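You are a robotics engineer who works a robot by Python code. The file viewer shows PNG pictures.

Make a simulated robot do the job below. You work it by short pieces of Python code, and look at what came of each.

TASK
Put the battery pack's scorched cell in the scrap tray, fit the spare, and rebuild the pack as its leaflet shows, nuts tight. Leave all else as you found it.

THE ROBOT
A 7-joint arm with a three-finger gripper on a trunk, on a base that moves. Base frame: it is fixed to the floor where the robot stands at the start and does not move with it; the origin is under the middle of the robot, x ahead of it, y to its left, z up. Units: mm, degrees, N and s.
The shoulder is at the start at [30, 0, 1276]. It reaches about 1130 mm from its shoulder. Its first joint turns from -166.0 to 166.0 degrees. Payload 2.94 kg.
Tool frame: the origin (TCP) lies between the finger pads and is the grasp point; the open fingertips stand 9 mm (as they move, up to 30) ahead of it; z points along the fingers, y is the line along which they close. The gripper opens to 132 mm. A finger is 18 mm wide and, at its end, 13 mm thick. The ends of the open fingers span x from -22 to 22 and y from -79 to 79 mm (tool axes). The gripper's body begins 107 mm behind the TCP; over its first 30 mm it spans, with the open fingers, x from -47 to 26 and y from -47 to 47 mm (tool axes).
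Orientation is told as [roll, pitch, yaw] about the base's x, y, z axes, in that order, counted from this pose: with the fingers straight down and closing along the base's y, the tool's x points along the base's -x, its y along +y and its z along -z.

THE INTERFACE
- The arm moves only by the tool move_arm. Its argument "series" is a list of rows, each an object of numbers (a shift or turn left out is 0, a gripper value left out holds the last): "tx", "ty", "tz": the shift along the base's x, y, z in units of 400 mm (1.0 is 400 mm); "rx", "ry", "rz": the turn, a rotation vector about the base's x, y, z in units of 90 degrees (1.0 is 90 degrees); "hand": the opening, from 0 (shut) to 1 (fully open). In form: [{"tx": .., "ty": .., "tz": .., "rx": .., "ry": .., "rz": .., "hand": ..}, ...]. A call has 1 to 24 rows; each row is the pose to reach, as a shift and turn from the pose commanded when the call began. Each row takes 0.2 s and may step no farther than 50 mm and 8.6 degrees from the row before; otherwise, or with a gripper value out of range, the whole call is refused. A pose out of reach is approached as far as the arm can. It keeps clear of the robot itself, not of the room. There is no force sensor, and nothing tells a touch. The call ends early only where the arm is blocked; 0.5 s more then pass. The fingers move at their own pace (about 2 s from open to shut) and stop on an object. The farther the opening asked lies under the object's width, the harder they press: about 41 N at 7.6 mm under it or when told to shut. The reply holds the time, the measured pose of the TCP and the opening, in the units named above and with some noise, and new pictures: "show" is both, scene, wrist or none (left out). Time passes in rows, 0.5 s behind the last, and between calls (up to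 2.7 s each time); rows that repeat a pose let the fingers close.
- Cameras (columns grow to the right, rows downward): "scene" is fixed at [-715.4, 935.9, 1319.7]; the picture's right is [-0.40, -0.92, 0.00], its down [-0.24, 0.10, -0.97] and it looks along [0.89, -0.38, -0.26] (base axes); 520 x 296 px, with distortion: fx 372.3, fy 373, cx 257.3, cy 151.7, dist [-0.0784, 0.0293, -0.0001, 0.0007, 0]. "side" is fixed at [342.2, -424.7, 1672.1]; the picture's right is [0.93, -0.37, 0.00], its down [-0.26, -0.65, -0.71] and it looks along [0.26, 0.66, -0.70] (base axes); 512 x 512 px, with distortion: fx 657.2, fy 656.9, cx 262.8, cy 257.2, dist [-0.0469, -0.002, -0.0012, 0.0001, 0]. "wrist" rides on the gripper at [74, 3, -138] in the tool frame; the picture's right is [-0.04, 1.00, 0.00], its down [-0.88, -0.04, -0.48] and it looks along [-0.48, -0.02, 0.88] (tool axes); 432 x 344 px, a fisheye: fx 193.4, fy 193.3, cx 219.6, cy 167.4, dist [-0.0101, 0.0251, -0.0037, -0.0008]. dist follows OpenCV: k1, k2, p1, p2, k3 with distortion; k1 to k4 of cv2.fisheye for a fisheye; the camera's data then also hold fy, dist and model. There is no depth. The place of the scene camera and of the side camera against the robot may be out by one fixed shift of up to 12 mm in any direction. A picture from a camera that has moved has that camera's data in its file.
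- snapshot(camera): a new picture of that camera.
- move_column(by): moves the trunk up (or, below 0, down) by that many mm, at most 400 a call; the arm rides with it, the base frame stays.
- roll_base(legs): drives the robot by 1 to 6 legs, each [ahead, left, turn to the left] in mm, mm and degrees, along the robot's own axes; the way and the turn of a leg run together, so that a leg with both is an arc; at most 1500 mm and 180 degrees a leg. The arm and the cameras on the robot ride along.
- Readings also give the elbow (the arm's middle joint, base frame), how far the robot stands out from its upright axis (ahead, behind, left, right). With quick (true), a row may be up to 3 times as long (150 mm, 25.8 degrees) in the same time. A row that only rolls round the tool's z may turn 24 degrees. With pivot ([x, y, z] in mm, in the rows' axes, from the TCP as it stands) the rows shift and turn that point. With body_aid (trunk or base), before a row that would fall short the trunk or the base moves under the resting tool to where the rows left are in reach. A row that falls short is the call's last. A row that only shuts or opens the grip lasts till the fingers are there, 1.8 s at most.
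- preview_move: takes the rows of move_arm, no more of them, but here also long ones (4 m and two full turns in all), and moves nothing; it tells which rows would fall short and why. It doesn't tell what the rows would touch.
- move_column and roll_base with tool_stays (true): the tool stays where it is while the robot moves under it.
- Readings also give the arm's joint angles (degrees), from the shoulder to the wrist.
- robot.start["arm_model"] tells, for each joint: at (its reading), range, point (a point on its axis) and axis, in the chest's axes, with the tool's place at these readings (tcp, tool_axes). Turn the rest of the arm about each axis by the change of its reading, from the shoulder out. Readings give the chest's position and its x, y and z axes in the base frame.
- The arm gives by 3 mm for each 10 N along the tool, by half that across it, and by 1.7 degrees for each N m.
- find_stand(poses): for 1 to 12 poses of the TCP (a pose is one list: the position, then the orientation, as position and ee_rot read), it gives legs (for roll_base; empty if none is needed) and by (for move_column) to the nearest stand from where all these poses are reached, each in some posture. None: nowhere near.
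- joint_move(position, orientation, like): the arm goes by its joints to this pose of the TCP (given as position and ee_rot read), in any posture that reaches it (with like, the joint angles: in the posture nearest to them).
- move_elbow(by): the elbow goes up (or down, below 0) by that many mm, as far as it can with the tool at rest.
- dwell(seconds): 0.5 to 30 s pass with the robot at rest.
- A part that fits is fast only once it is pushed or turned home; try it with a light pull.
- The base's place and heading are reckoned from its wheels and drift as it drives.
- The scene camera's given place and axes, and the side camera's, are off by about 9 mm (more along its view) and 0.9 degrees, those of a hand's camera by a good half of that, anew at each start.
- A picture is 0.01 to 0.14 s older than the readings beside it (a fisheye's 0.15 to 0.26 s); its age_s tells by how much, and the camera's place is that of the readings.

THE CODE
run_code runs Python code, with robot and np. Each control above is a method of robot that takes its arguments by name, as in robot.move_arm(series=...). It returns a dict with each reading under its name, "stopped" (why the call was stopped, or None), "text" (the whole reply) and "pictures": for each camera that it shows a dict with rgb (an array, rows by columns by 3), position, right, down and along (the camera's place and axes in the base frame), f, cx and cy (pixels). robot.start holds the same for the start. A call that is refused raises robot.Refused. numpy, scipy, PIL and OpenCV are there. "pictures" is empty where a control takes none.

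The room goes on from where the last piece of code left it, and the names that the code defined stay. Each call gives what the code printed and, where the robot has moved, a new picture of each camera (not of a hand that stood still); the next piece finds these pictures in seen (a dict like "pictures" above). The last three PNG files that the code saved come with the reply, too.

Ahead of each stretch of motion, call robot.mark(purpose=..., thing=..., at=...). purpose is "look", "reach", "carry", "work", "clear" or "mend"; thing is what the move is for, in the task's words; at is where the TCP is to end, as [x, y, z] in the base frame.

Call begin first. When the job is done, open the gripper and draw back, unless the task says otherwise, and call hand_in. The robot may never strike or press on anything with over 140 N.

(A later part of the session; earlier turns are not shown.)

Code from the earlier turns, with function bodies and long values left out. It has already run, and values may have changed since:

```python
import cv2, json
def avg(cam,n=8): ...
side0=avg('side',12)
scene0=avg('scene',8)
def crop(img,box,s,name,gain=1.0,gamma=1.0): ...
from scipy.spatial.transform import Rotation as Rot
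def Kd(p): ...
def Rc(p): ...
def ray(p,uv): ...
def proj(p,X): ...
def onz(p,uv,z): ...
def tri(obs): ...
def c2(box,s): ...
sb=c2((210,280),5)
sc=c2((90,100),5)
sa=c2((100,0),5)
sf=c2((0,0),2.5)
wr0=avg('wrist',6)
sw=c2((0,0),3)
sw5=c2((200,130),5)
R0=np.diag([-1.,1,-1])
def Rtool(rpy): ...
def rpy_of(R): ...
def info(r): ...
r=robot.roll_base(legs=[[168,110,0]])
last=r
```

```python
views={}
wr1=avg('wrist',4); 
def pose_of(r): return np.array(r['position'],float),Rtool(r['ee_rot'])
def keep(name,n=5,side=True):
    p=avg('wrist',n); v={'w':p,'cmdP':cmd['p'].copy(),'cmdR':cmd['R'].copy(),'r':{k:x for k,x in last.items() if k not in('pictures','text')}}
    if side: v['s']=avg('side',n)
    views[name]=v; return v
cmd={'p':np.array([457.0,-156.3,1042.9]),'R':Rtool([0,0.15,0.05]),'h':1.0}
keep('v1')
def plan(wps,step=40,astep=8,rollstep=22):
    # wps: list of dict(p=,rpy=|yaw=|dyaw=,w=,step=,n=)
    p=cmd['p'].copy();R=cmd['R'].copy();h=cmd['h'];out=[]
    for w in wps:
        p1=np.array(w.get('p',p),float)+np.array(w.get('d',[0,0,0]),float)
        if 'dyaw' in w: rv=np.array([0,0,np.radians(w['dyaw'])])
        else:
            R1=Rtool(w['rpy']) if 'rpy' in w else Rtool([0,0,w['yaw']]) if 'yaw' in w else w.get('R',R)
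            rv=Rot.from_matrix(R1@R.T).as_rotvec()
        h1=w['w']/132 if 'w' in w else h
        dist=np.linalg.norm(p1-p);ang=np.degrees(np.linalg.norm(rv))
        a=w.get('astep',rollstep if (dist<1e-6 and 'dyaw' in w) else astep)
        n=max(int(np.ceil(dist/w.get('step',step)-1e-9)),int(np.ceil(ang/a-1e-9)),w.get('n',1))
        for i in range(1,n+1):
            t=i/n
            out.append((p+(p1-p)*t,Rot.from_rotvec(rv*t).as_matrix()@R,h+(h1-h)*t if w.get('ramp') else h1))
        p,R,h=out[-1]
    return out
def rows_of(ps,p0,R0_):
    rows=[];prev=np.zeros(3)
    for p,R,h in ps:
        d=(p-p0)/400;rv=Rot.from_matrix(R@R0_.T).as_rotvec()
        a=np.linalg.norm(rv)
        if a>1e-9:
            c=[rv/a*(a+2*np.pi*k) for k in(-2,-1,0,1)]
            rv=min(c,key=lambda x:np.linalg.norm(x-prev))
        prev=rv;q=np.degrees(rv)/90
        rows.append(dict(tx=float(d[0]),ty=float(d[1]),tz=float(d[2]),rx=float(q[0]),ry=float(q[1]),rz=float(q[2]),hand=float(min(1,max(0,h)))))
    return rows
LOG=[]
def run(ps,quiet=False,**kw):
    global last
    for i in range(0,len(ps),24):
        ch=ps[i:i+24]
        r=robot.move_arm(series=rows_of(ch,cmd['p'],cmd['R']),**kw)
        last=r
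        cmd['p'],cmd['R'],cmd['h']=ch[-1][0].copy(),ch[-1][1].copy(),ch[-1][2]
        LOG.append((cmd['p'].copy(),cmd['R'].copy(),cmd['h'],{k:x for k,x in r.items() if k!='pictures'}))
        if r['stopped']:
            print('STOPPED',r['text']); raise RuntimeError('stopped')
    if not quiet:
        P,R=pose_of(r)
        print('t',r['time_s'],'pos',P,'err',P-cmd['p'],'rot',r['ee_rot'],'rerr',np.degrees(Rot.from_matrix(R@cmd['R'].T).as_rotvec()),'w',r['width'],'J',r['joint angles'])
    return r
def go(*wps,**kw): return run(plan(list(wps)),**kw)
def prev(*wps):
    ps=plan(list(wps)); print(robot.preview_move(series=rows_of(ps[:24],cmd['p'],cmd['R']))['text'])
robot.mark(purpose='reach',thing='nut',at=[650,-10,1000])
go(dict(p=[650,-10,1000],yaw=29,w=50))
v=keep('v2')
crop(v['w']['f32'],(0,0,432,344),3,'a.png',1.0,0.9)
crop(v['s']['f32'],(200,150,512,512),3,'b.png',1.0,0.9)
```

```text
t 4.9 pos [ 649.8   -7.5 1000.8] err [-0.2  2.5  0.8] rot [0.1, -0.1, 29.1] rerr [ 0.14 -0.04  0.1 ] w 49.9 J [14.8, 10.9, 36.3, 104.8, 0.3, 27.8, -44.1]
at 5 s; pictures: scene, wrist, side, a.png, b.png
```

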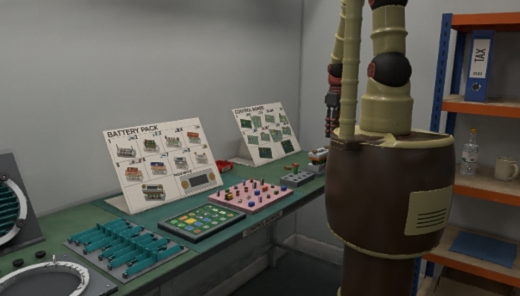

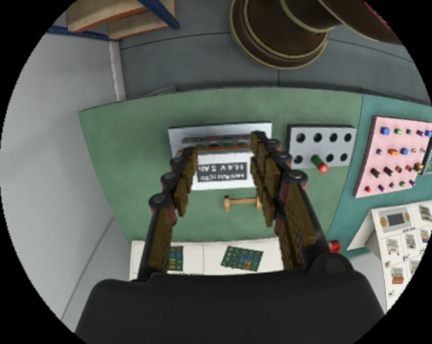

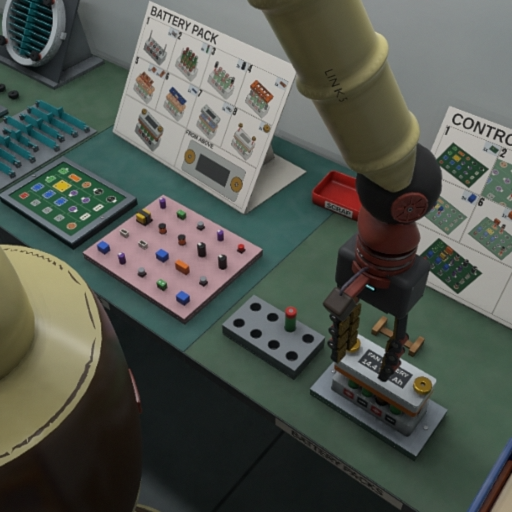

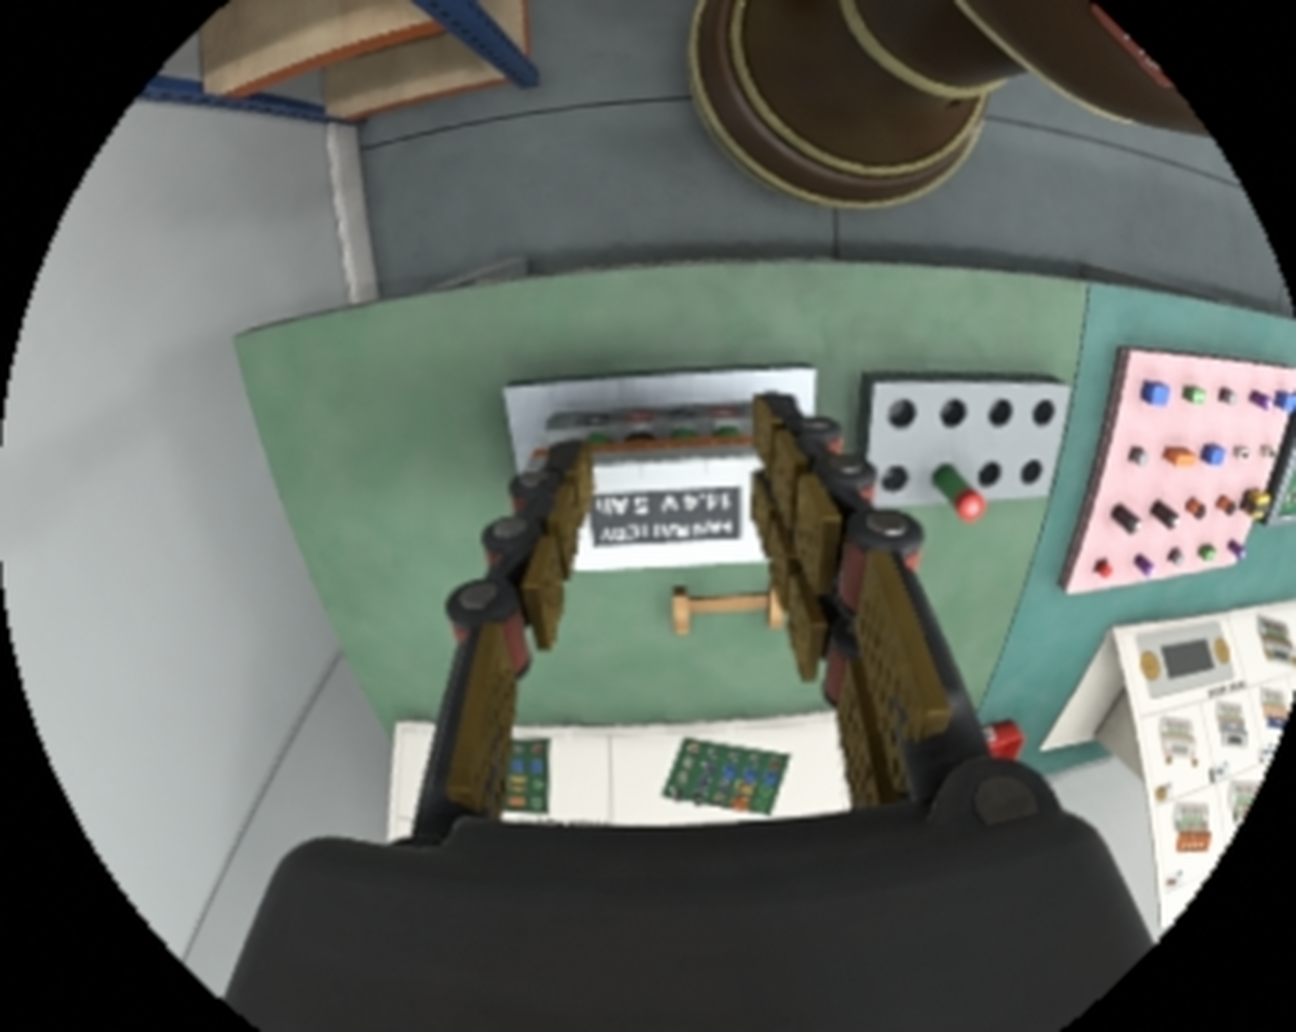

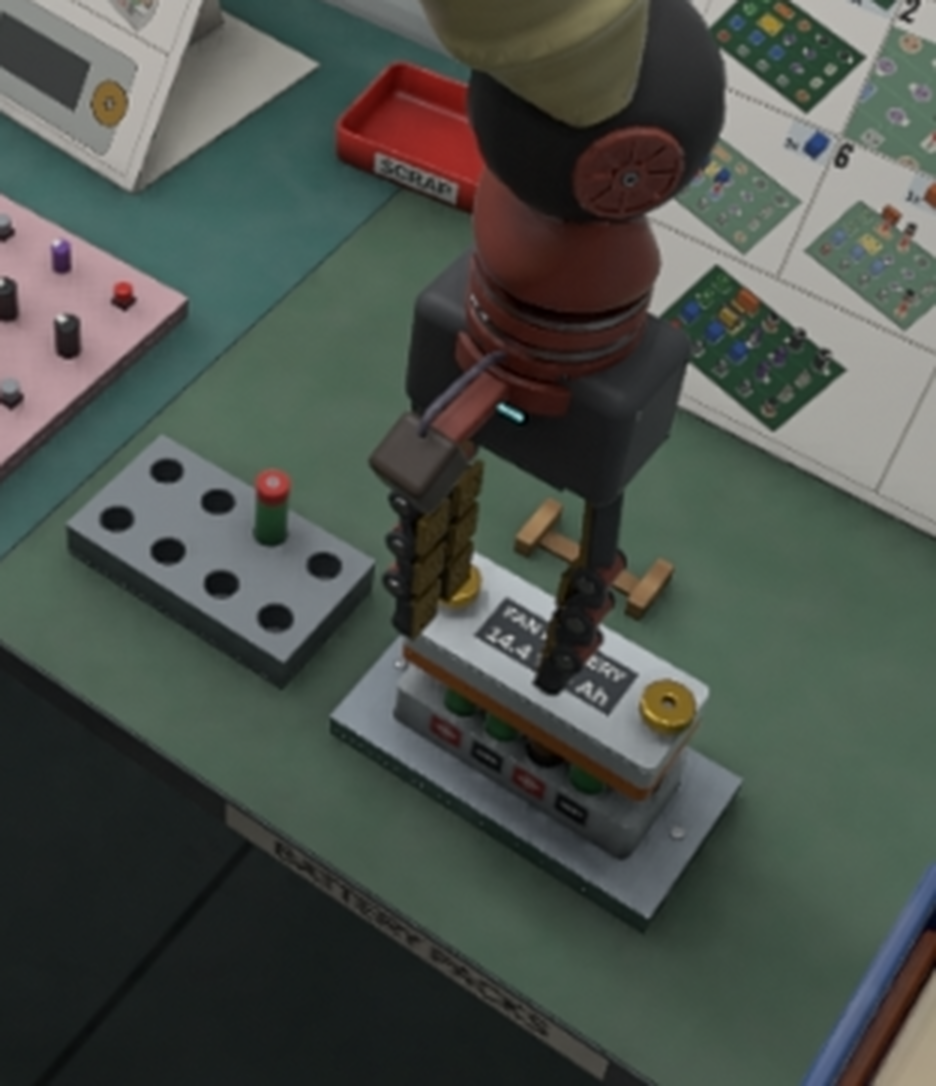

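```python
for i in range(6):
    r=robot.snapshot(camera='wrist'); p=r['pictures']['wrist']; print(p['position'],p['right']*1000,p['along']*1000)
print(r.keys(), r['text'])
crop(views['v2']['w']['f32'],(150,105,400,225),6,'a.png',1.0,1)
crop(views['v1']['w']['f32'],(230,110,432,270),7,'b.png',1.0,1)
```

```text
[ 583.2  -41.  1139.3] [-448.4  893.8    2. ] [ 423.2  214.3 -880.3]
[ 583.2  -41.  1139.3] [-448.4  893.8    2. ] [ 423.2  214.3 -880.3]
[ 583.2  -41.  1139.3] [-448.4  893.8    2. ] [ 423.2  214.3 -880.3]
[ 583.2  -41.  1139.3] [-448.4  893.8    2. ] [ 423.2  214.3 -880.3]
[ 583.2  -41.  1139.3] [-448.4  893.8    2. ] [ 423.2  214.3 -880.3]
[ 583.2  -41.  1139.3] [-448.4  893.8    2. ] [ 423.2  214.3 -880.3]
dict_keys(['stopped', 'text', 'taken', 'pictures']) taken
at 5 s; pictures: a.png, b.png
```

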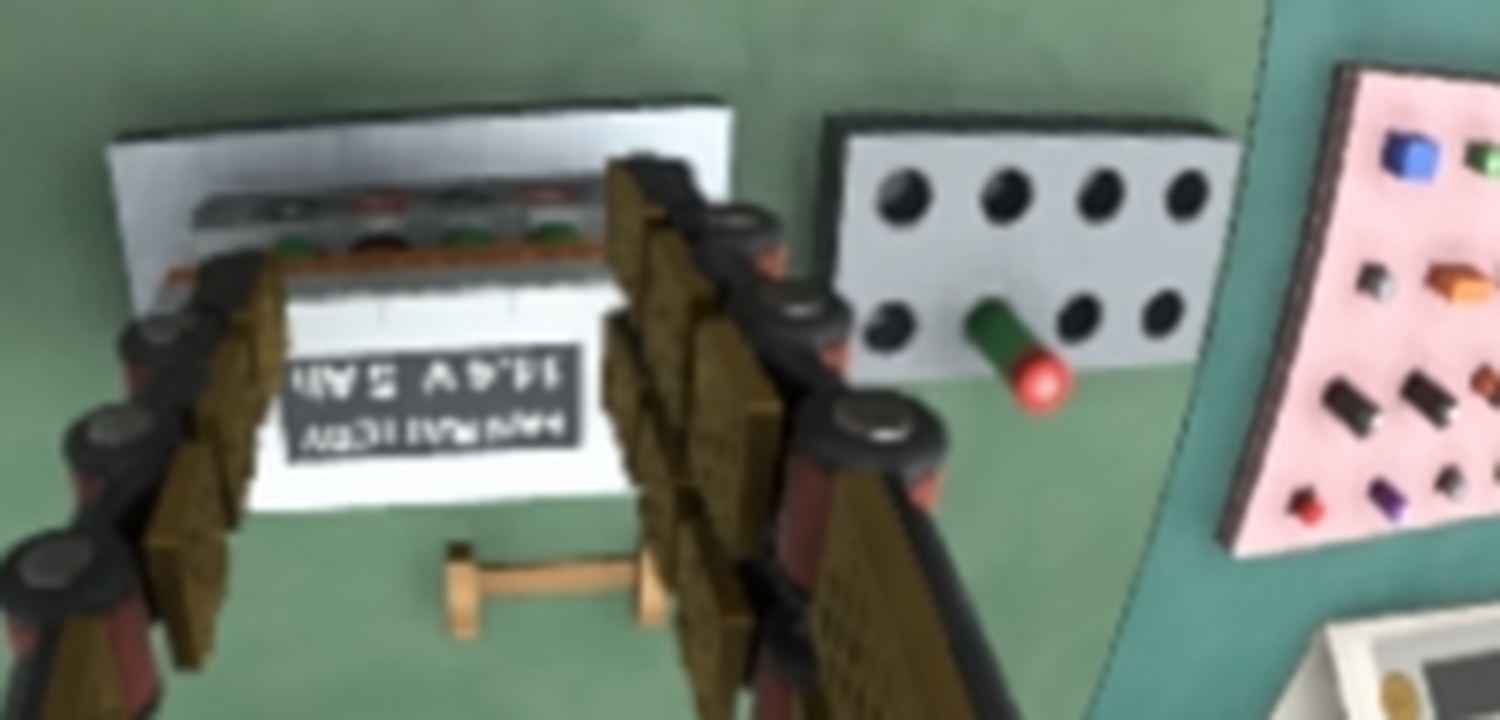

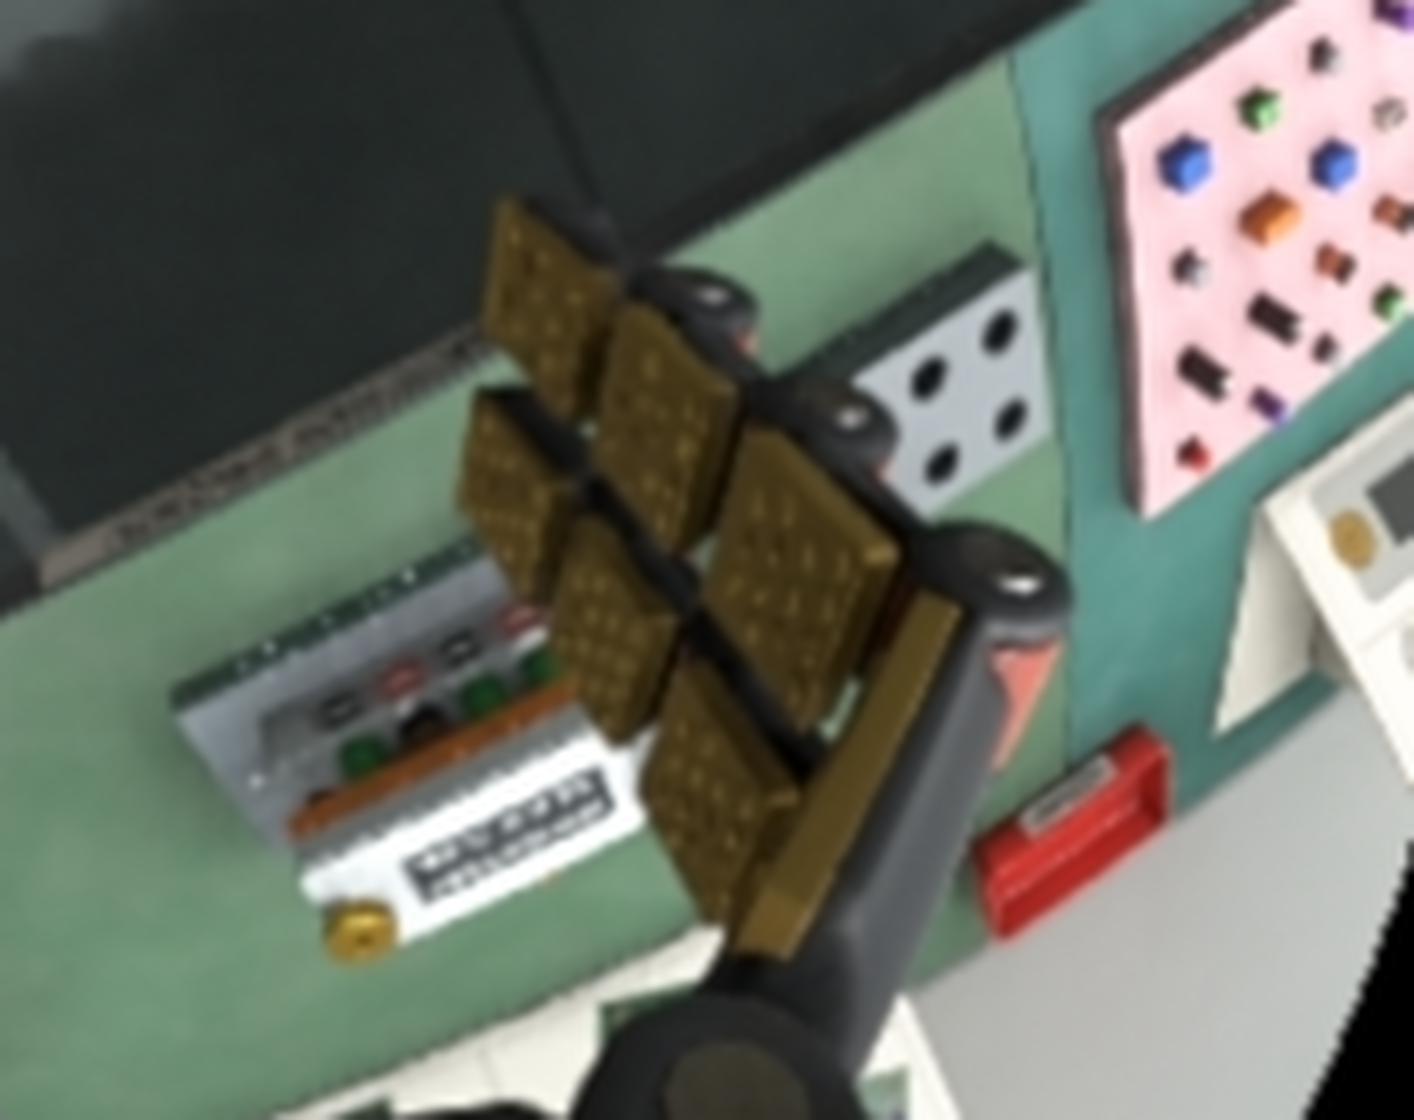

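```python
w2=c2((150,105),6); w1=c2((230,110),7); sbb=c2((300,305),8)
OBS={}
def ob(name,view,uv): OBS.setdefault(name,{})[view]=np.array(uv,float)
for n,uv in dict(h11=sb(144,215),h12=sb(229,268),h13=sb(318,323),h14=sb(409,379),h21=sb(227,134),h22=sb(313,186),h24=sb(490,292),spare=sb(405,152),
   plFL=sbb(80,668),plFR=sbb(928,1210),plBR=sbb(1183,838),lbFL=sbb(465,455),lbFR=sbb(823,667),lbBR=sbb(905,556),lbBL=sbb(553,354),nutL=sbb(412,298),nutR=sbb(981,629),
   pinkFR=sf(462,797),pinkBR=sf(655,627),scrR=sbb(1006,980),rackFL=sb(62,222),rackFR=sb(422,455),mk4=sbb(722,918),mk3=sbb(607,850),mk2=sbb(497,780),mk1=sbb(388,710)).items(): ob(n,'side',uv)
for n,uv in dict(h11=w2(1187,194),h12=w2(1100,194),h13=w2(1006,195),h14=w2(903,196),h21=w2(1162,313),h22=w2(1078,317),h24=w2(888,326),spare=w2(1043,384),
   plFL=w2(733,108),plFR=w2(107,147),lbFL=w2(582,343),lbBL=w2(581,446),lbBR=w2(286,463),pinkFR=w2(1358,67),pinkBR=w2(1234,556),rackFL=w2(1243,142),rackFR=w2(848,134),mk3=w2(381,201),mk1=w2(548,191)).items(): ob(n,'v2',uv)
for n,uv in dict(h11=w1(999,332),h12=w1(927,378),h21=w1(1010,421),h22=w1(940,465),plFR=w1(172,712),nutR=w1(362,940),scrR=w1(257,780),pinkFR=w1(1116,126),pinkBR=w1(1147,519),rackFL=w1(1030,266),
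   lbFR=w1(400,860),lbBR=w1(422,903),lbFL=w1(603,766),lbBL=w1(616,808),mk4=w1(339,711),mk3=w1(400,680),mk2=w1(461,650)).items(): ob(n,'v1',uv)
def camof(v): return side0 if v=='side' else views[v]['w']
for n,o in OBS.items():
    if len(o)>1: print(n,list(o),*tri([(camof(v),uv) for v,uv in o.items()]))
for k in views:
    p=views[k]['w'];P,R=pose_of(views[k]['r']); print(k,R.T@(p['position']-P),(R.T@Rc(p)).round(4).tolist())
```

```text
h11 ['side', 'v2', 'v1'] [561.12 239.4  823.03] [5.31, 2.43, 1.64]
h12 ['side', 'v2', 'v1'] [579.39 207.17 823.41] [5.56, 2.43, 1.75]
h13 ['side', 'v2'] [593.27 158.42 852.19] [3.65, 3.21]
h14 ['side', 'v2'] [607.47 119.19 867.36] [3.09, 2.86]
h21 ['side', 'v2', 'v1'] [600.8  265.21 819.74] [5.23, 2.68, 1.47]
h22 ['side', 'v2', 'v1'] [619.27 232.73 819.71] [5.37, 2.6, 1.58]
h24 ['side', 'v2'] [636.22 125.49 888.21] [3.32, 3.15]
spare ['side', 'v2'] [634.27 192.6  876.76] [4.45, 3.96]
plFL ['side', 'v2'] [612.3   65.89 855.78] [1.1, 1.03]
plFR ['side', 'v2', 'v1'] [710.43 -77.46 818.98] [4.79, 1.21, 2.05]
lbFL ['side', 'v2', 'v1'] [677.09  51.7  896.72] [4.67, 2.73, 1.28]
lbFR ['side', 'v1'] [723.86  -4.3  884.16] [3.32, 1.89]
lbBR ['side', 'v2', 'v1'] [741.61   3.51 892.18] [5.71, 2.56, 1.79]
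lbBL ['side', 'v2', 'v1'] [706.51  69.94 888.6 ] [5.2, 2.86, 1.33]
nutR ['side', 'v1'] [745.38 -17.44 900.71] [3.87, 2.17]
pinkFR ['side', 'v2', 'v1'] [480.77 285.7  815.66] [5.96, 2.66, 1.76]
pinkBR ['side', 'v2', 'v1'] [669.38 412.18 801.49] [3.06, 2.02, 0.89]
scrR ['side', 'v1'] [757.08 -36.39 806.74] [3.37, 1.75]
rackFL ['side', 'v2', 'v1'] [534.27 246.05 824.24] [5.18, 2.13, 1.86]
rackFR ['side', 'v2'] [601.4   95.98 863.56] [2.36, 2.21]
mk4 ['side', 'v1'] [706.13 -14.64 825.98] [3.62, 2.01]
mk3 ['side', 'v2', 'v1'] [685.89   0.23 836.59] [4.63, 1.46, 1.77]
mk2 ['side', 'v1'] [683.41  29.27 823.11] [3.21, 1.82]
mk1 ['side', 'v2'] [652.23  28.15 873.4 ] [0.66, 0.65]
v1 [  74.27    2.93 -136.44] [[-0.042, -0.8788, -0.4753], [0.9991, -0.0373, -0.0193], [-0.0007, -0.4757, 0.8796]]
v2 [  74.24    3.36 -138.62] [[-0.0429, -0.8803, -0.4725], [0.9991, -0.0379, -0.0201], [-0.0002, -0.4729, 0.8811]]
at 5 s; pictures: none, as the robot has not moved
```

```python
robot.mark(purpose='reach',thing='right nut',at=[738,-22,965])
go(dict(p=[715,-20,985],yaw=-55))
v=keep('v3')
go(dict(p=[738,-22,965],yaw=-140))
v=keep('v4')
crop(views['v3']['w']['f32'],(0,0,432,344),3,'a.png',1.0,1)
crop(views['v4']['w']['f32'],(0,0,432,344),3,'b.png',1.0,1)
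crop(v['s']['f32'],(300,250,512,480),5,'c.png',1.0,0.9)
```

```text
t 8.3 pos [714.7 -18.6 987.1] err [-0.3  1.4  2.1] rot [-0.2, 0.0, -54.9] rerr [-0.11  0.16  0.1 ] w 49.9 J [14.2, 19.1, 34.2, 95.0, -0.1, 31.6, 40.9]
t 10.8 pos [737.6 -22.3 966. ] err [-0.4 -0.3  1. ] rot [-0.2, -0.4, -140.2] rerr [-0.1   0.44 -0.2 ] w 49.9 J [13.9, 23.4, 34.0, 90.5, -0.3, 32.0, 126.6]
at 11 s; pictures: scene, wrist, side, a.png, b.png, c.png
```

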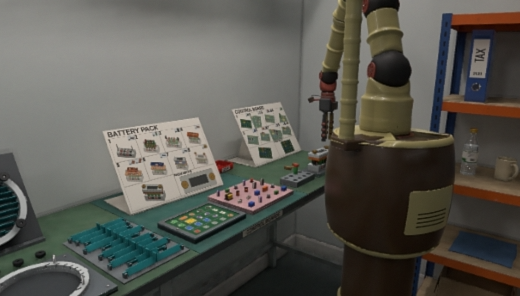

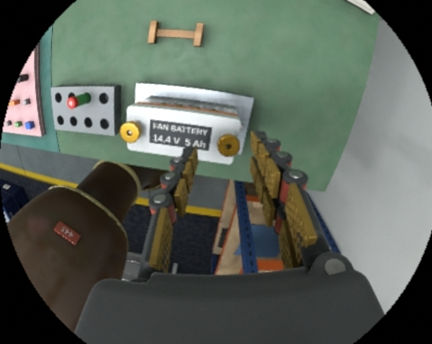

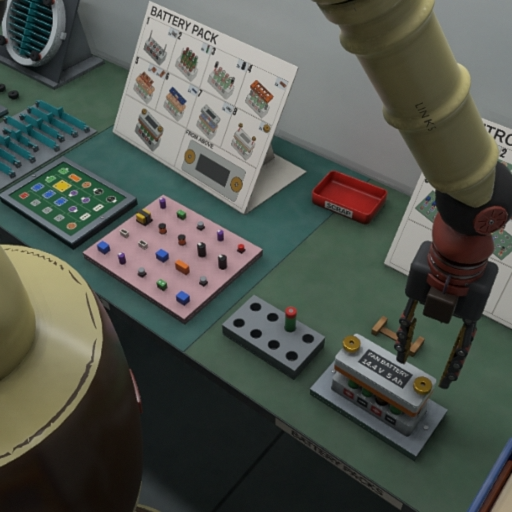

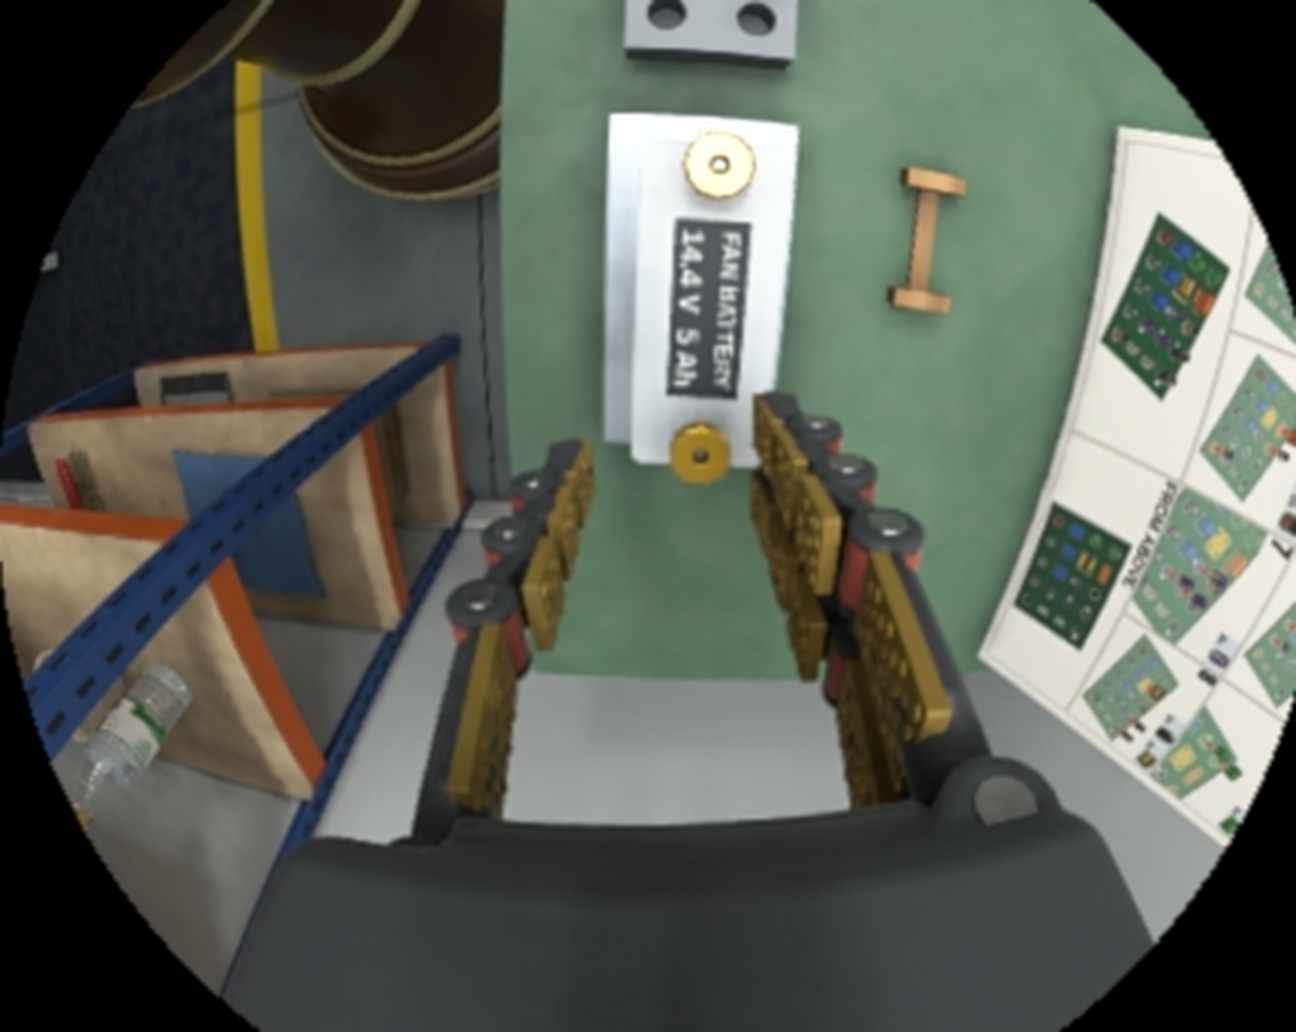

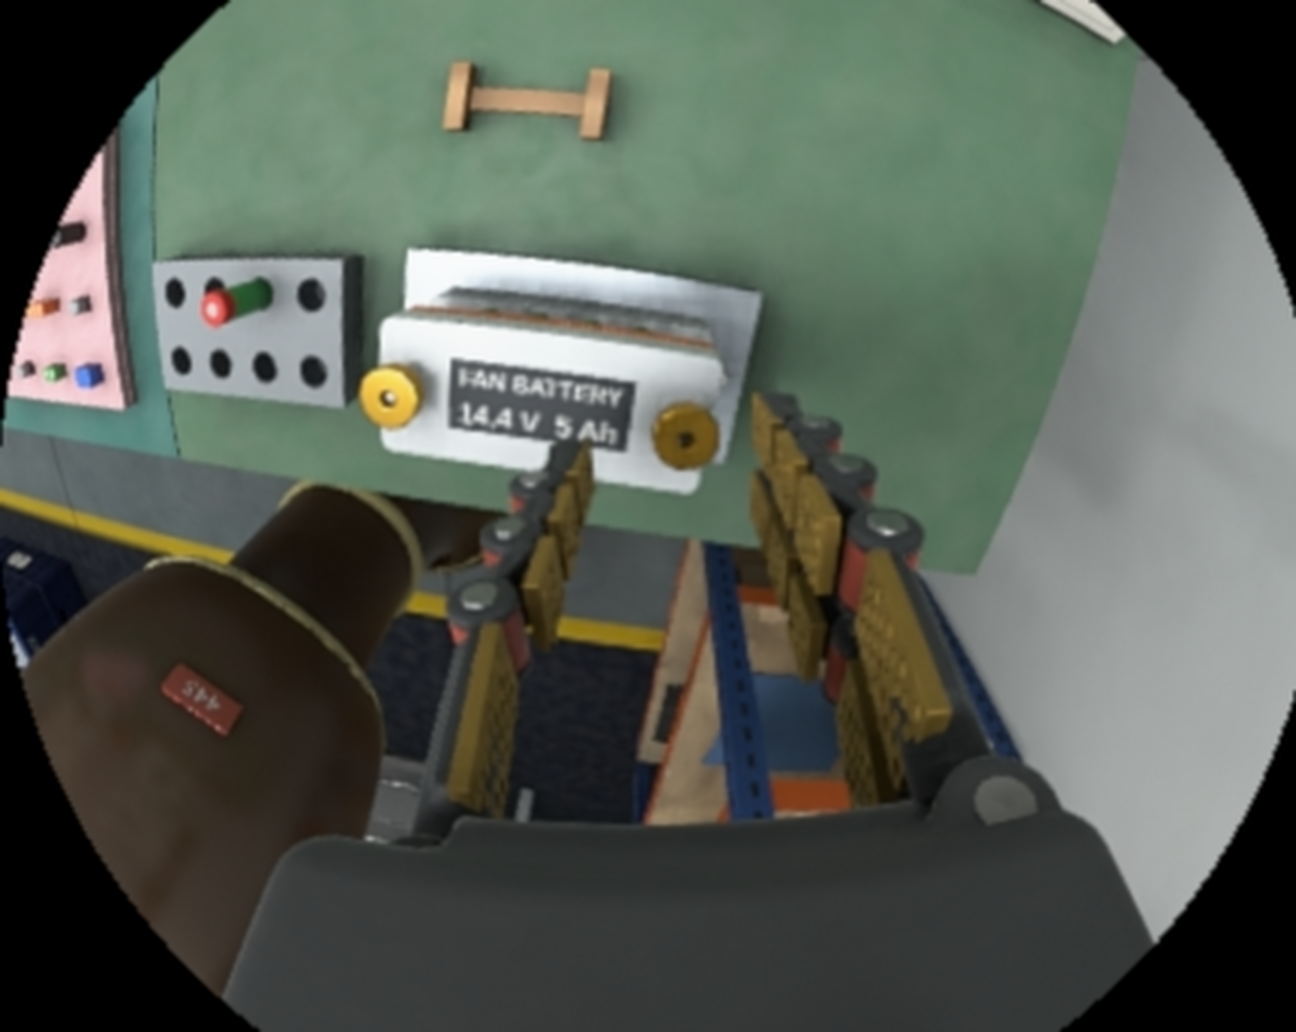

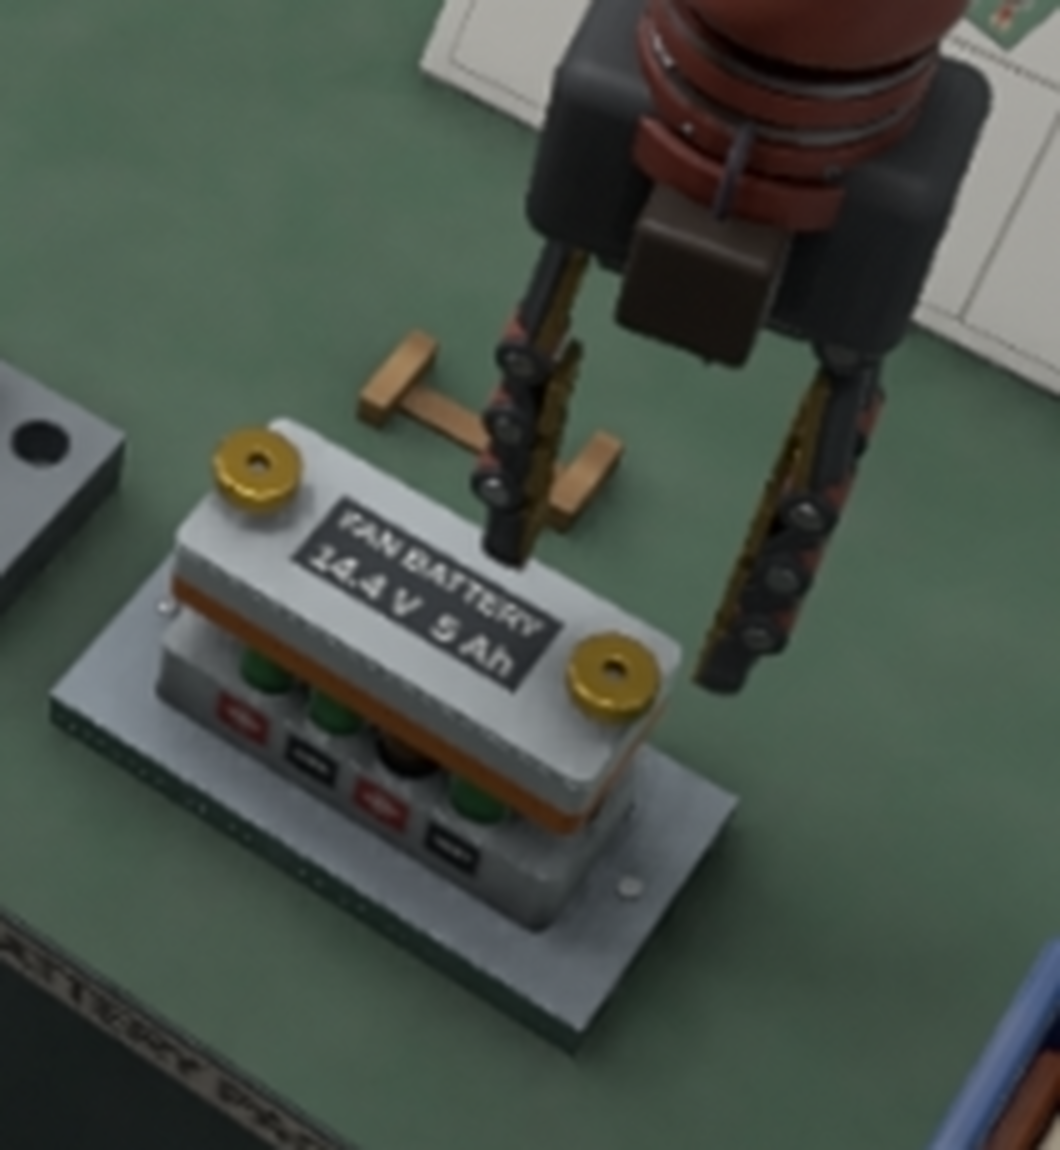

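```python
crop(views['v3']['w']['f32'],(190,0,340,170),8,'a.png',1.0,1.2)
crop(views['v4']['w']['f32'],(40,10,260,175),6,'b.png',1.0,1.2)
a=np.hstack([views['v3']['s']['f32'][130:470,300:512],views['v4']['s']['f32'][130:470,300:512]])
crop(a,(0,0,424,340),3,'c.png',1.2,0.8)
for k in views:
    p=views[k]['w'];P,R=pose_of(views[k]['r']); print(k,R.T@(p['position']-P),views[k]['cmdR'].T@(p['position']-views[k]['cmdP']),np.degrees(Rot.from_matrix(views[k]['cmdR'].T@Rc(p)).as_rotvec()),proj(side0,p['position']))
```

```text
v1 [  74.27    2.93 -136.44] [  74.16    2.86 -136.51] [-21.92 -22.78  90.3 ] [187.53 457.89]
v2 [  74.24    3.36 -138.62] [  73.45    5.27 -139.3 ] [-21.95 -22.69  90.32] [341.47 322.38]
v3 [  74.45    2.46 -136.91] [  75.77    3.37 -139.  ] [-21.81 -22.95  90.2 ] [377.12 257.86]
v4 [  72.96    2.8  -138.32] [  73.42    3.51 -138.8 ] [-22.1  -23.25  90.49] [469.92 255.32]
at 11 s; pictures: a.png, b.png, c.png
```

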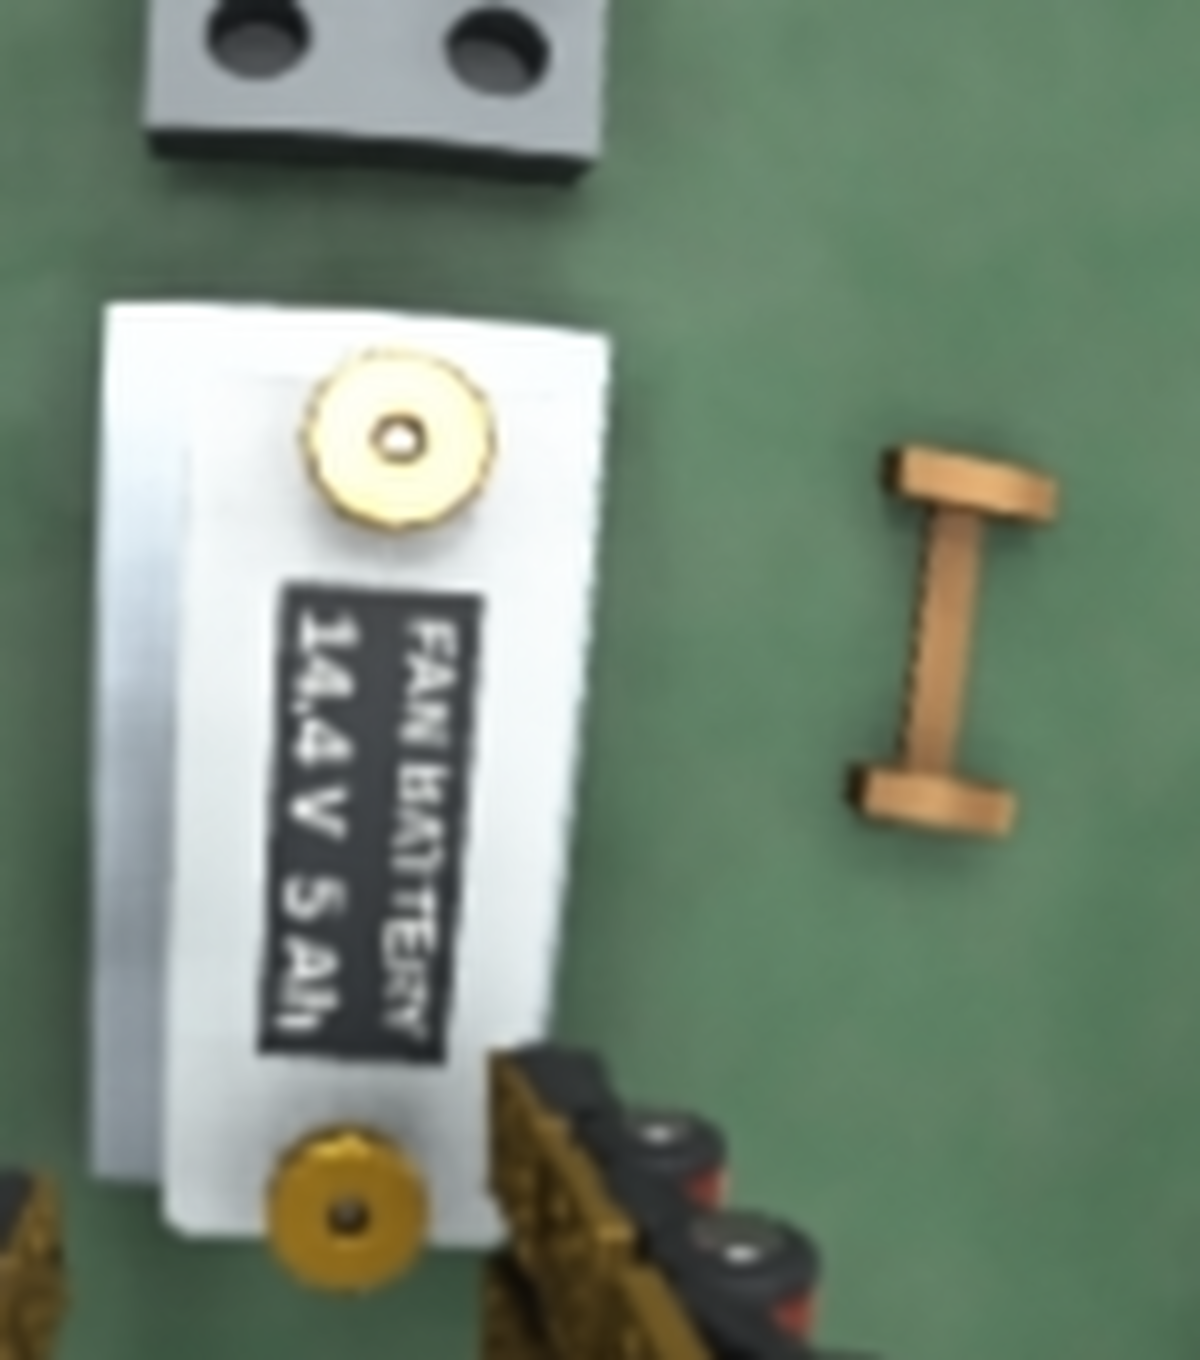

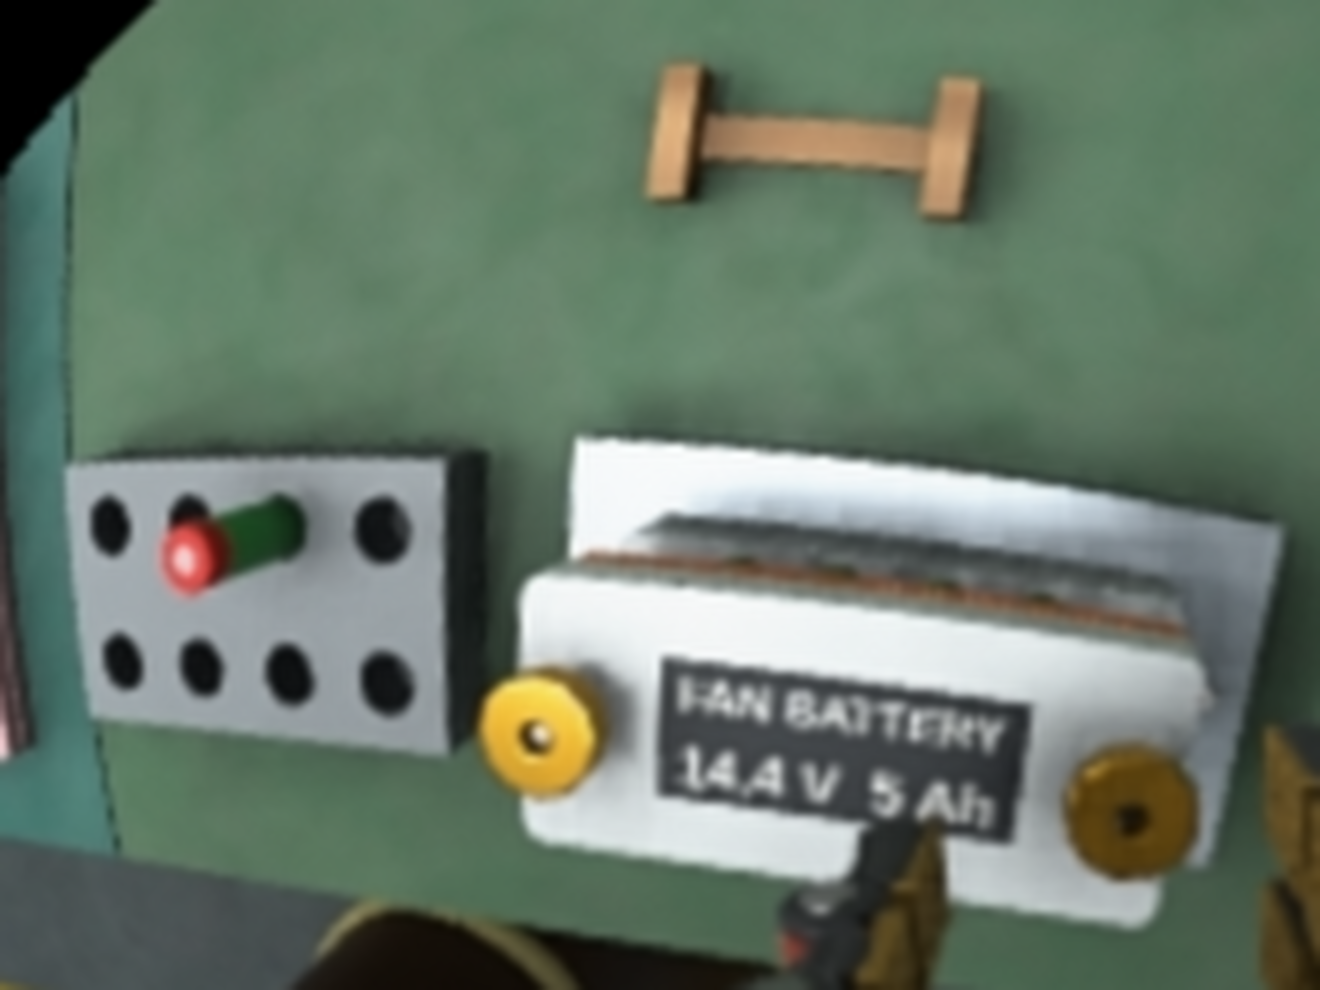

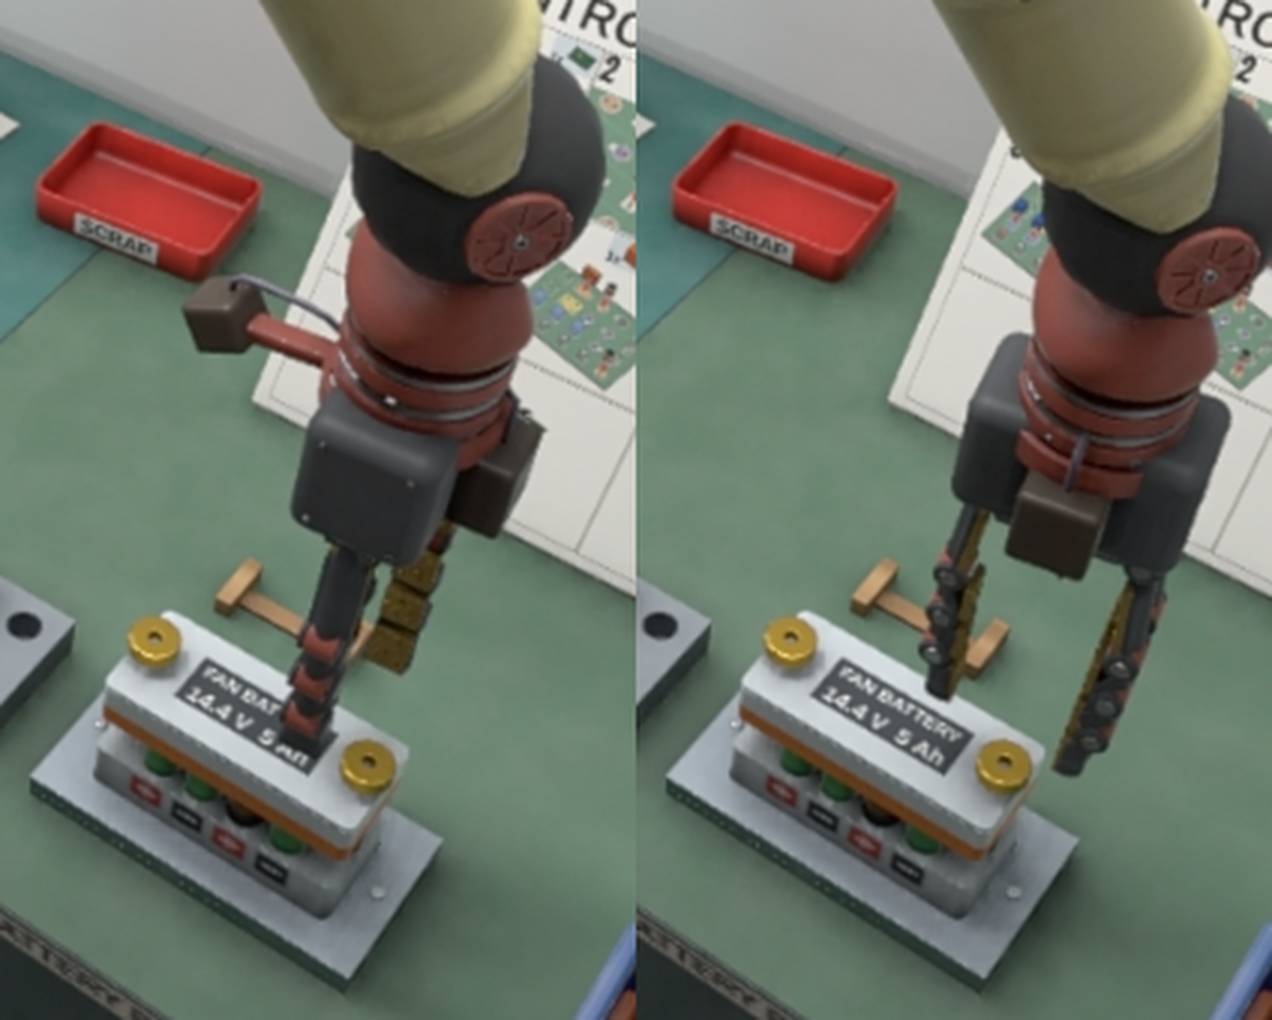

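```python
from scipy.optimize import least_squares
w3=c2((190,0),8); w4=c2((40,10),6)
for n,uv in dict(h14=w3(258,34),h24=w3(497,51),rackFR=w3(144,128),rackBR=w3(603,156),plFL=w3(106,304),plBL=w3(611,337),plFR=w3(92,1177),nutL=w3(398,438),nutR=w3(348,1213),
  lbFL=w3(282,580),lbBL=w3(486,596),lbFR=w3(256,1053),lbBR=w3(446,1066),rsFL=w3(905,445),rsBL=w3(1057,482),rsFR=w3(863,813),rsBR=w3(1013,836)).items(): ob(n,'v3',uv)
for n,uv in dict(h11=w4(122,661),h12=w4(201,667),h13=w4(289,674),h14=w4(386,683),h21=w4(109,525),h24=w4(383,528),spare=w4(184,560),rackFR=w4(446,755),rackBR=w4(445,458),rackFL=w4(91,718),rackBL=w4(67,464),
  plBL=w4(577,436),plBR=w4(1284,526),nutL=w4(537,735),nutR=w4(1131,817),lbBL=w4(662,657),lbFL=w4(656,794),lbBR=w4(1032,705),lbFR=w4(1012,844),rsFL=w4(645,197),rsBL=w4(666,65),rsFR=w4(963,217),rsBR=w4(981,79)).items(): ob(n,'v4',uv)
for n,uv in dict(rackBR=sb(575,287),rackBL=sb(220,75),rsFL=sbb(574,197),rsBL=sbb(668,88),rsFR=sbb(905,388),rsBR=sbb(998,268)).items(): ob(n,'side',uv)
Mt=np.array([74.0,3.0,-138.0]); MR=Rot.from_rotvec(np.radians([-21.93,-22.8,90.3])).as_matrix()
MR=np.array([[-0.0425,-0.8795,-0.474],[0.9991,-0.0376,-0.0197],[-0.0004,-0.4743,0.8803]]);u_,s_,v_=np.linalg.svd(MR);MR=u_@v_
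def toolpose(p):
    R=Rc(p)@MR.T; return p['position']-R@Mt,R
CAL={'w':np.zeros(6),'s':np.zeros(6)}
def setR(q,R,pos):
    q['position']=pos;q['right'],q['down'],q['along']=R.T; return q
def wcal(p,c=None,dv=None):
    c=CAL['w'] if c is None else c
    P,R=toolpose(p)
    if dv is not None: P=P+dv[:3]; R=Rot.from_rotvec(np.radians(dv[3:])).as_matrix()@R
    return setR(dict(p),R@Rot.from_rotvec(np.radians(c[3:6])).as_matrix()@MR,P+R@(Mt+c[:3]))
def scal(p,c=None):
    c=CAL['s'] if c is None else c
    return setR(dict(p),Rot.from_rotvec(np.radians(c[3:6])).as_matrix()@Rc(p),p['position']+c[:3])
PT={};DV={}
def bundle(sp=0.3,sr=0.05,verbose=True):
    names=[n for n,o in OBS.items() if len(o)>1]
    vs=sorted({v for n in names for v in OBS[n]}-{'side'})
    X0=[PT[n] if n in PT else tri([(camof(v),uv) for v,uv in OBS[n].items()])[0] for n in names]
    x0=np.r_[CAL['w'],CAL['s'],np.zeros(6*len(vs)),np.ravel(X0)]
    idx={v:[i for i,n in enumerate(names) if v in OBS[n]] for v in vs+['side']}
    uvs={v:np.array([OBS[names[i]][v] for i in idx[v]]) for v in idx}
    def f(x,det=False):
        X=x[12+6*len(vs):].reshape(-1,3);res=[];D={}
        for j,v in enumerate(vs+['side']):
            c=scal(side0,x[6:12]) if v=='side' else wcal(views[v]['w'],x[:6],x[12+6*j:18+6*j])
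            e=proj(c,X[idx[v]])-uvs[v];D[v]=e;res.append(e.ravel()/0.3)
        if det: return D
        res+= [x[:3]/4,x[3:6]/0.5,x[6:9]/12,x[9:12]/0.9,(x[12:12+6*len(vs)].reshape(-1,6)/np.array([sp]*3+[sr]*3)).ravel()]
        return np.concatenate(res)
    s=least_squares(f,x0,loss='soft_l1',f_scale=2)
    x=s.x;CAL['w']=x[:6];CAL['s']=x[6:12]
    C=np.linalg.inv(s.jac.T@s.jac);sd=np.sqrt(np.diag(C))
    for i,n in enumerate(names): PT[n]=x[12+6*len(vs)+3*i:][:3].copy()
    for j,v in enumerate(vs): DV[v]=x[12+6*j:18+6*j].copy()
    D=f(x,True)
    print('w',x[:6],sd[:6]);print('s',x[6:12],sd[6:12])
    for v in D: print(v,'rms',np.sqrt((D[v]**2).mean()).round(2),DV.get(v),[(names[i],e.round(1).tolist()) for i,e in zip(idx[v],D[v]) if np.abs(e).max()>0.7])
    if verbose:
        for i,n in enumerate(names): print(n,PT[n],sd[12+6*len(vs)+3*i:][:3])
bundle()
```

```text
w [ 0.89 -3.52 -1.03  0.08 -0.11  0.25] [0.67 0.49 3.89 0.07 0.12 0.13]
s [ -3.77   1.67 -10.25  -0.57  -0.12  -0.21] [3.19 2.58 4.69 0.15 0.18 0.16]
v1 rms 0.29 [ 0.06  0.06  0.4   0.05 -0.03  0.  ] [('lbBR', [0.4, 0.7])]
v2 rms 0.25 [-0.38 -0.07 -1.06 -0.03  0.02 -0.03] [('rackFL', [-0.7, -0.1])]
v3 rms 0.2 [ 0.35 -0.34  0.05 -0.03 -0.01 -0.1 ] []
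v4 rms 0.23 [-0.04  0.35  0.14  0.04 -0.    1.95] [('rsFR', [-1.0, -0.2])]
side rms 0.2 None [('rsFR', [0.8, 0.1])]
h11 [561.48 229.67 823.57] [0.85 1.2  4.11]
h12 [579.45 198.27 823.65] [0.78 1.06 4.11]
h13 [597.45 166.98 823.85] [0.71 0.98 4.13]
h14 [615.37 135.16 824.61] [0.62 0.82 4.12]
h21 [599.72 251.78 823.7 ] [0.87 1.26 4.13]
h22 [617.48 219.18 824.79] [1.02 1.91 4.52]
h24 [653.59 157.5  823.82] [0.64 0.9  4.15]
spare [635.64 188.62 867.21] [0.72 0.99 4.06]
plFL [619.56  74.79 816.1 ] [0.55 0.69 4.17]
plFR [711.74 -83.74 814.51] [0.5  0.41 4.13]
plBR [794.21 -36.03 816.24] [0.6  0.57 4.18]
lbFL [676.35  44.36 895.45] [0.41 0.43 4.01]
lbFR [712.44 -19.27 894.78] [0.37 0.37 4.01]
lbBR [738.02  -4.81 895.34] [0.39 0.38 4.01]
lbBL [701.72  58.67 894.42] [0.44 0.48 4.01]
nutL [678.09  70.11 907.05] [0.47 0.52 4.02]
nutR [735.63 -29.94 908.  ] [0.37 0.38 4.  ]
pinkFR [482.14 274.32 817.58] [1.04 1.9  4.34]
pinkBR [661.7  378.01 819.26] [1.62 3.55 4.93]
scrR [749.65 -48.17 813.04] [1.46 1.1  4.74]
rackFL [535.03 235.91 824.89] [0.89 1.23 4.11]
rackFR [607.9  107.97 824.03] [0.58 0.73 4.11]
mk4 [699.02 -26.85 832.86] [1.29 1.12 4.63]
mk3 [687.53  -5.41 831.05] [0.8  0.66 4.3 ]
mk2 [674.94  14.3  832.94] [1.34 1.4  4.73]
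mk1 [663.24  35.05 832.89] [0.95 1.1  4.68]
rackBR [680.66 150.73 822.86] [0.64 0.88 4.16]
plBL [703.11 123.25 813.77] [0.64 0.9  4.43]
rsFL [764.2  144.59 811.66] [0.74 0.95 4.29]
rsBL [795.04 160.89 814.44] [0.9  1.14 4.39]
rsFR [803.71  75.43 811.85] [0.78 0.74 4.29]
rsBR [834.3   93.09 815.3 ] [0.93 0.87 4.39]
rackBL [607.25 278.25 822.89] [0.97 1.42 4.17]
at 11 s; pictures: none, as the robot has not moved
```

```python
v=keep('v5')
print(views['v4']['w']['position'],views['v5']['w']['position'],views['v4']['w']['right'],views['v5']['w']['right'],views['v5']['w']['age_s'])
print(toolpose(views['v5']['w'])[0],rpy_of(toolpose(views['v5']['w'])[1]))
crop(views['v5']['w']['f32'],(40,10,260,175),6,'b.png',1.0,1.2)
print(np.abs(views['v5']['w']['f32']-views['v4']['w']['f32']).mean())
```

```text
[ 796.5   22.5 1103.8] [ 796.5   22.5 1103.8] [ 0.61 -0.79 -0.  ] [ 0.61 -0.79 -0.  ] 0.202
[736.75 -23.02 966.37] [  -0.11   -0.43 -140.21]
2.2379153
at 11 s; pictures: b.png
```

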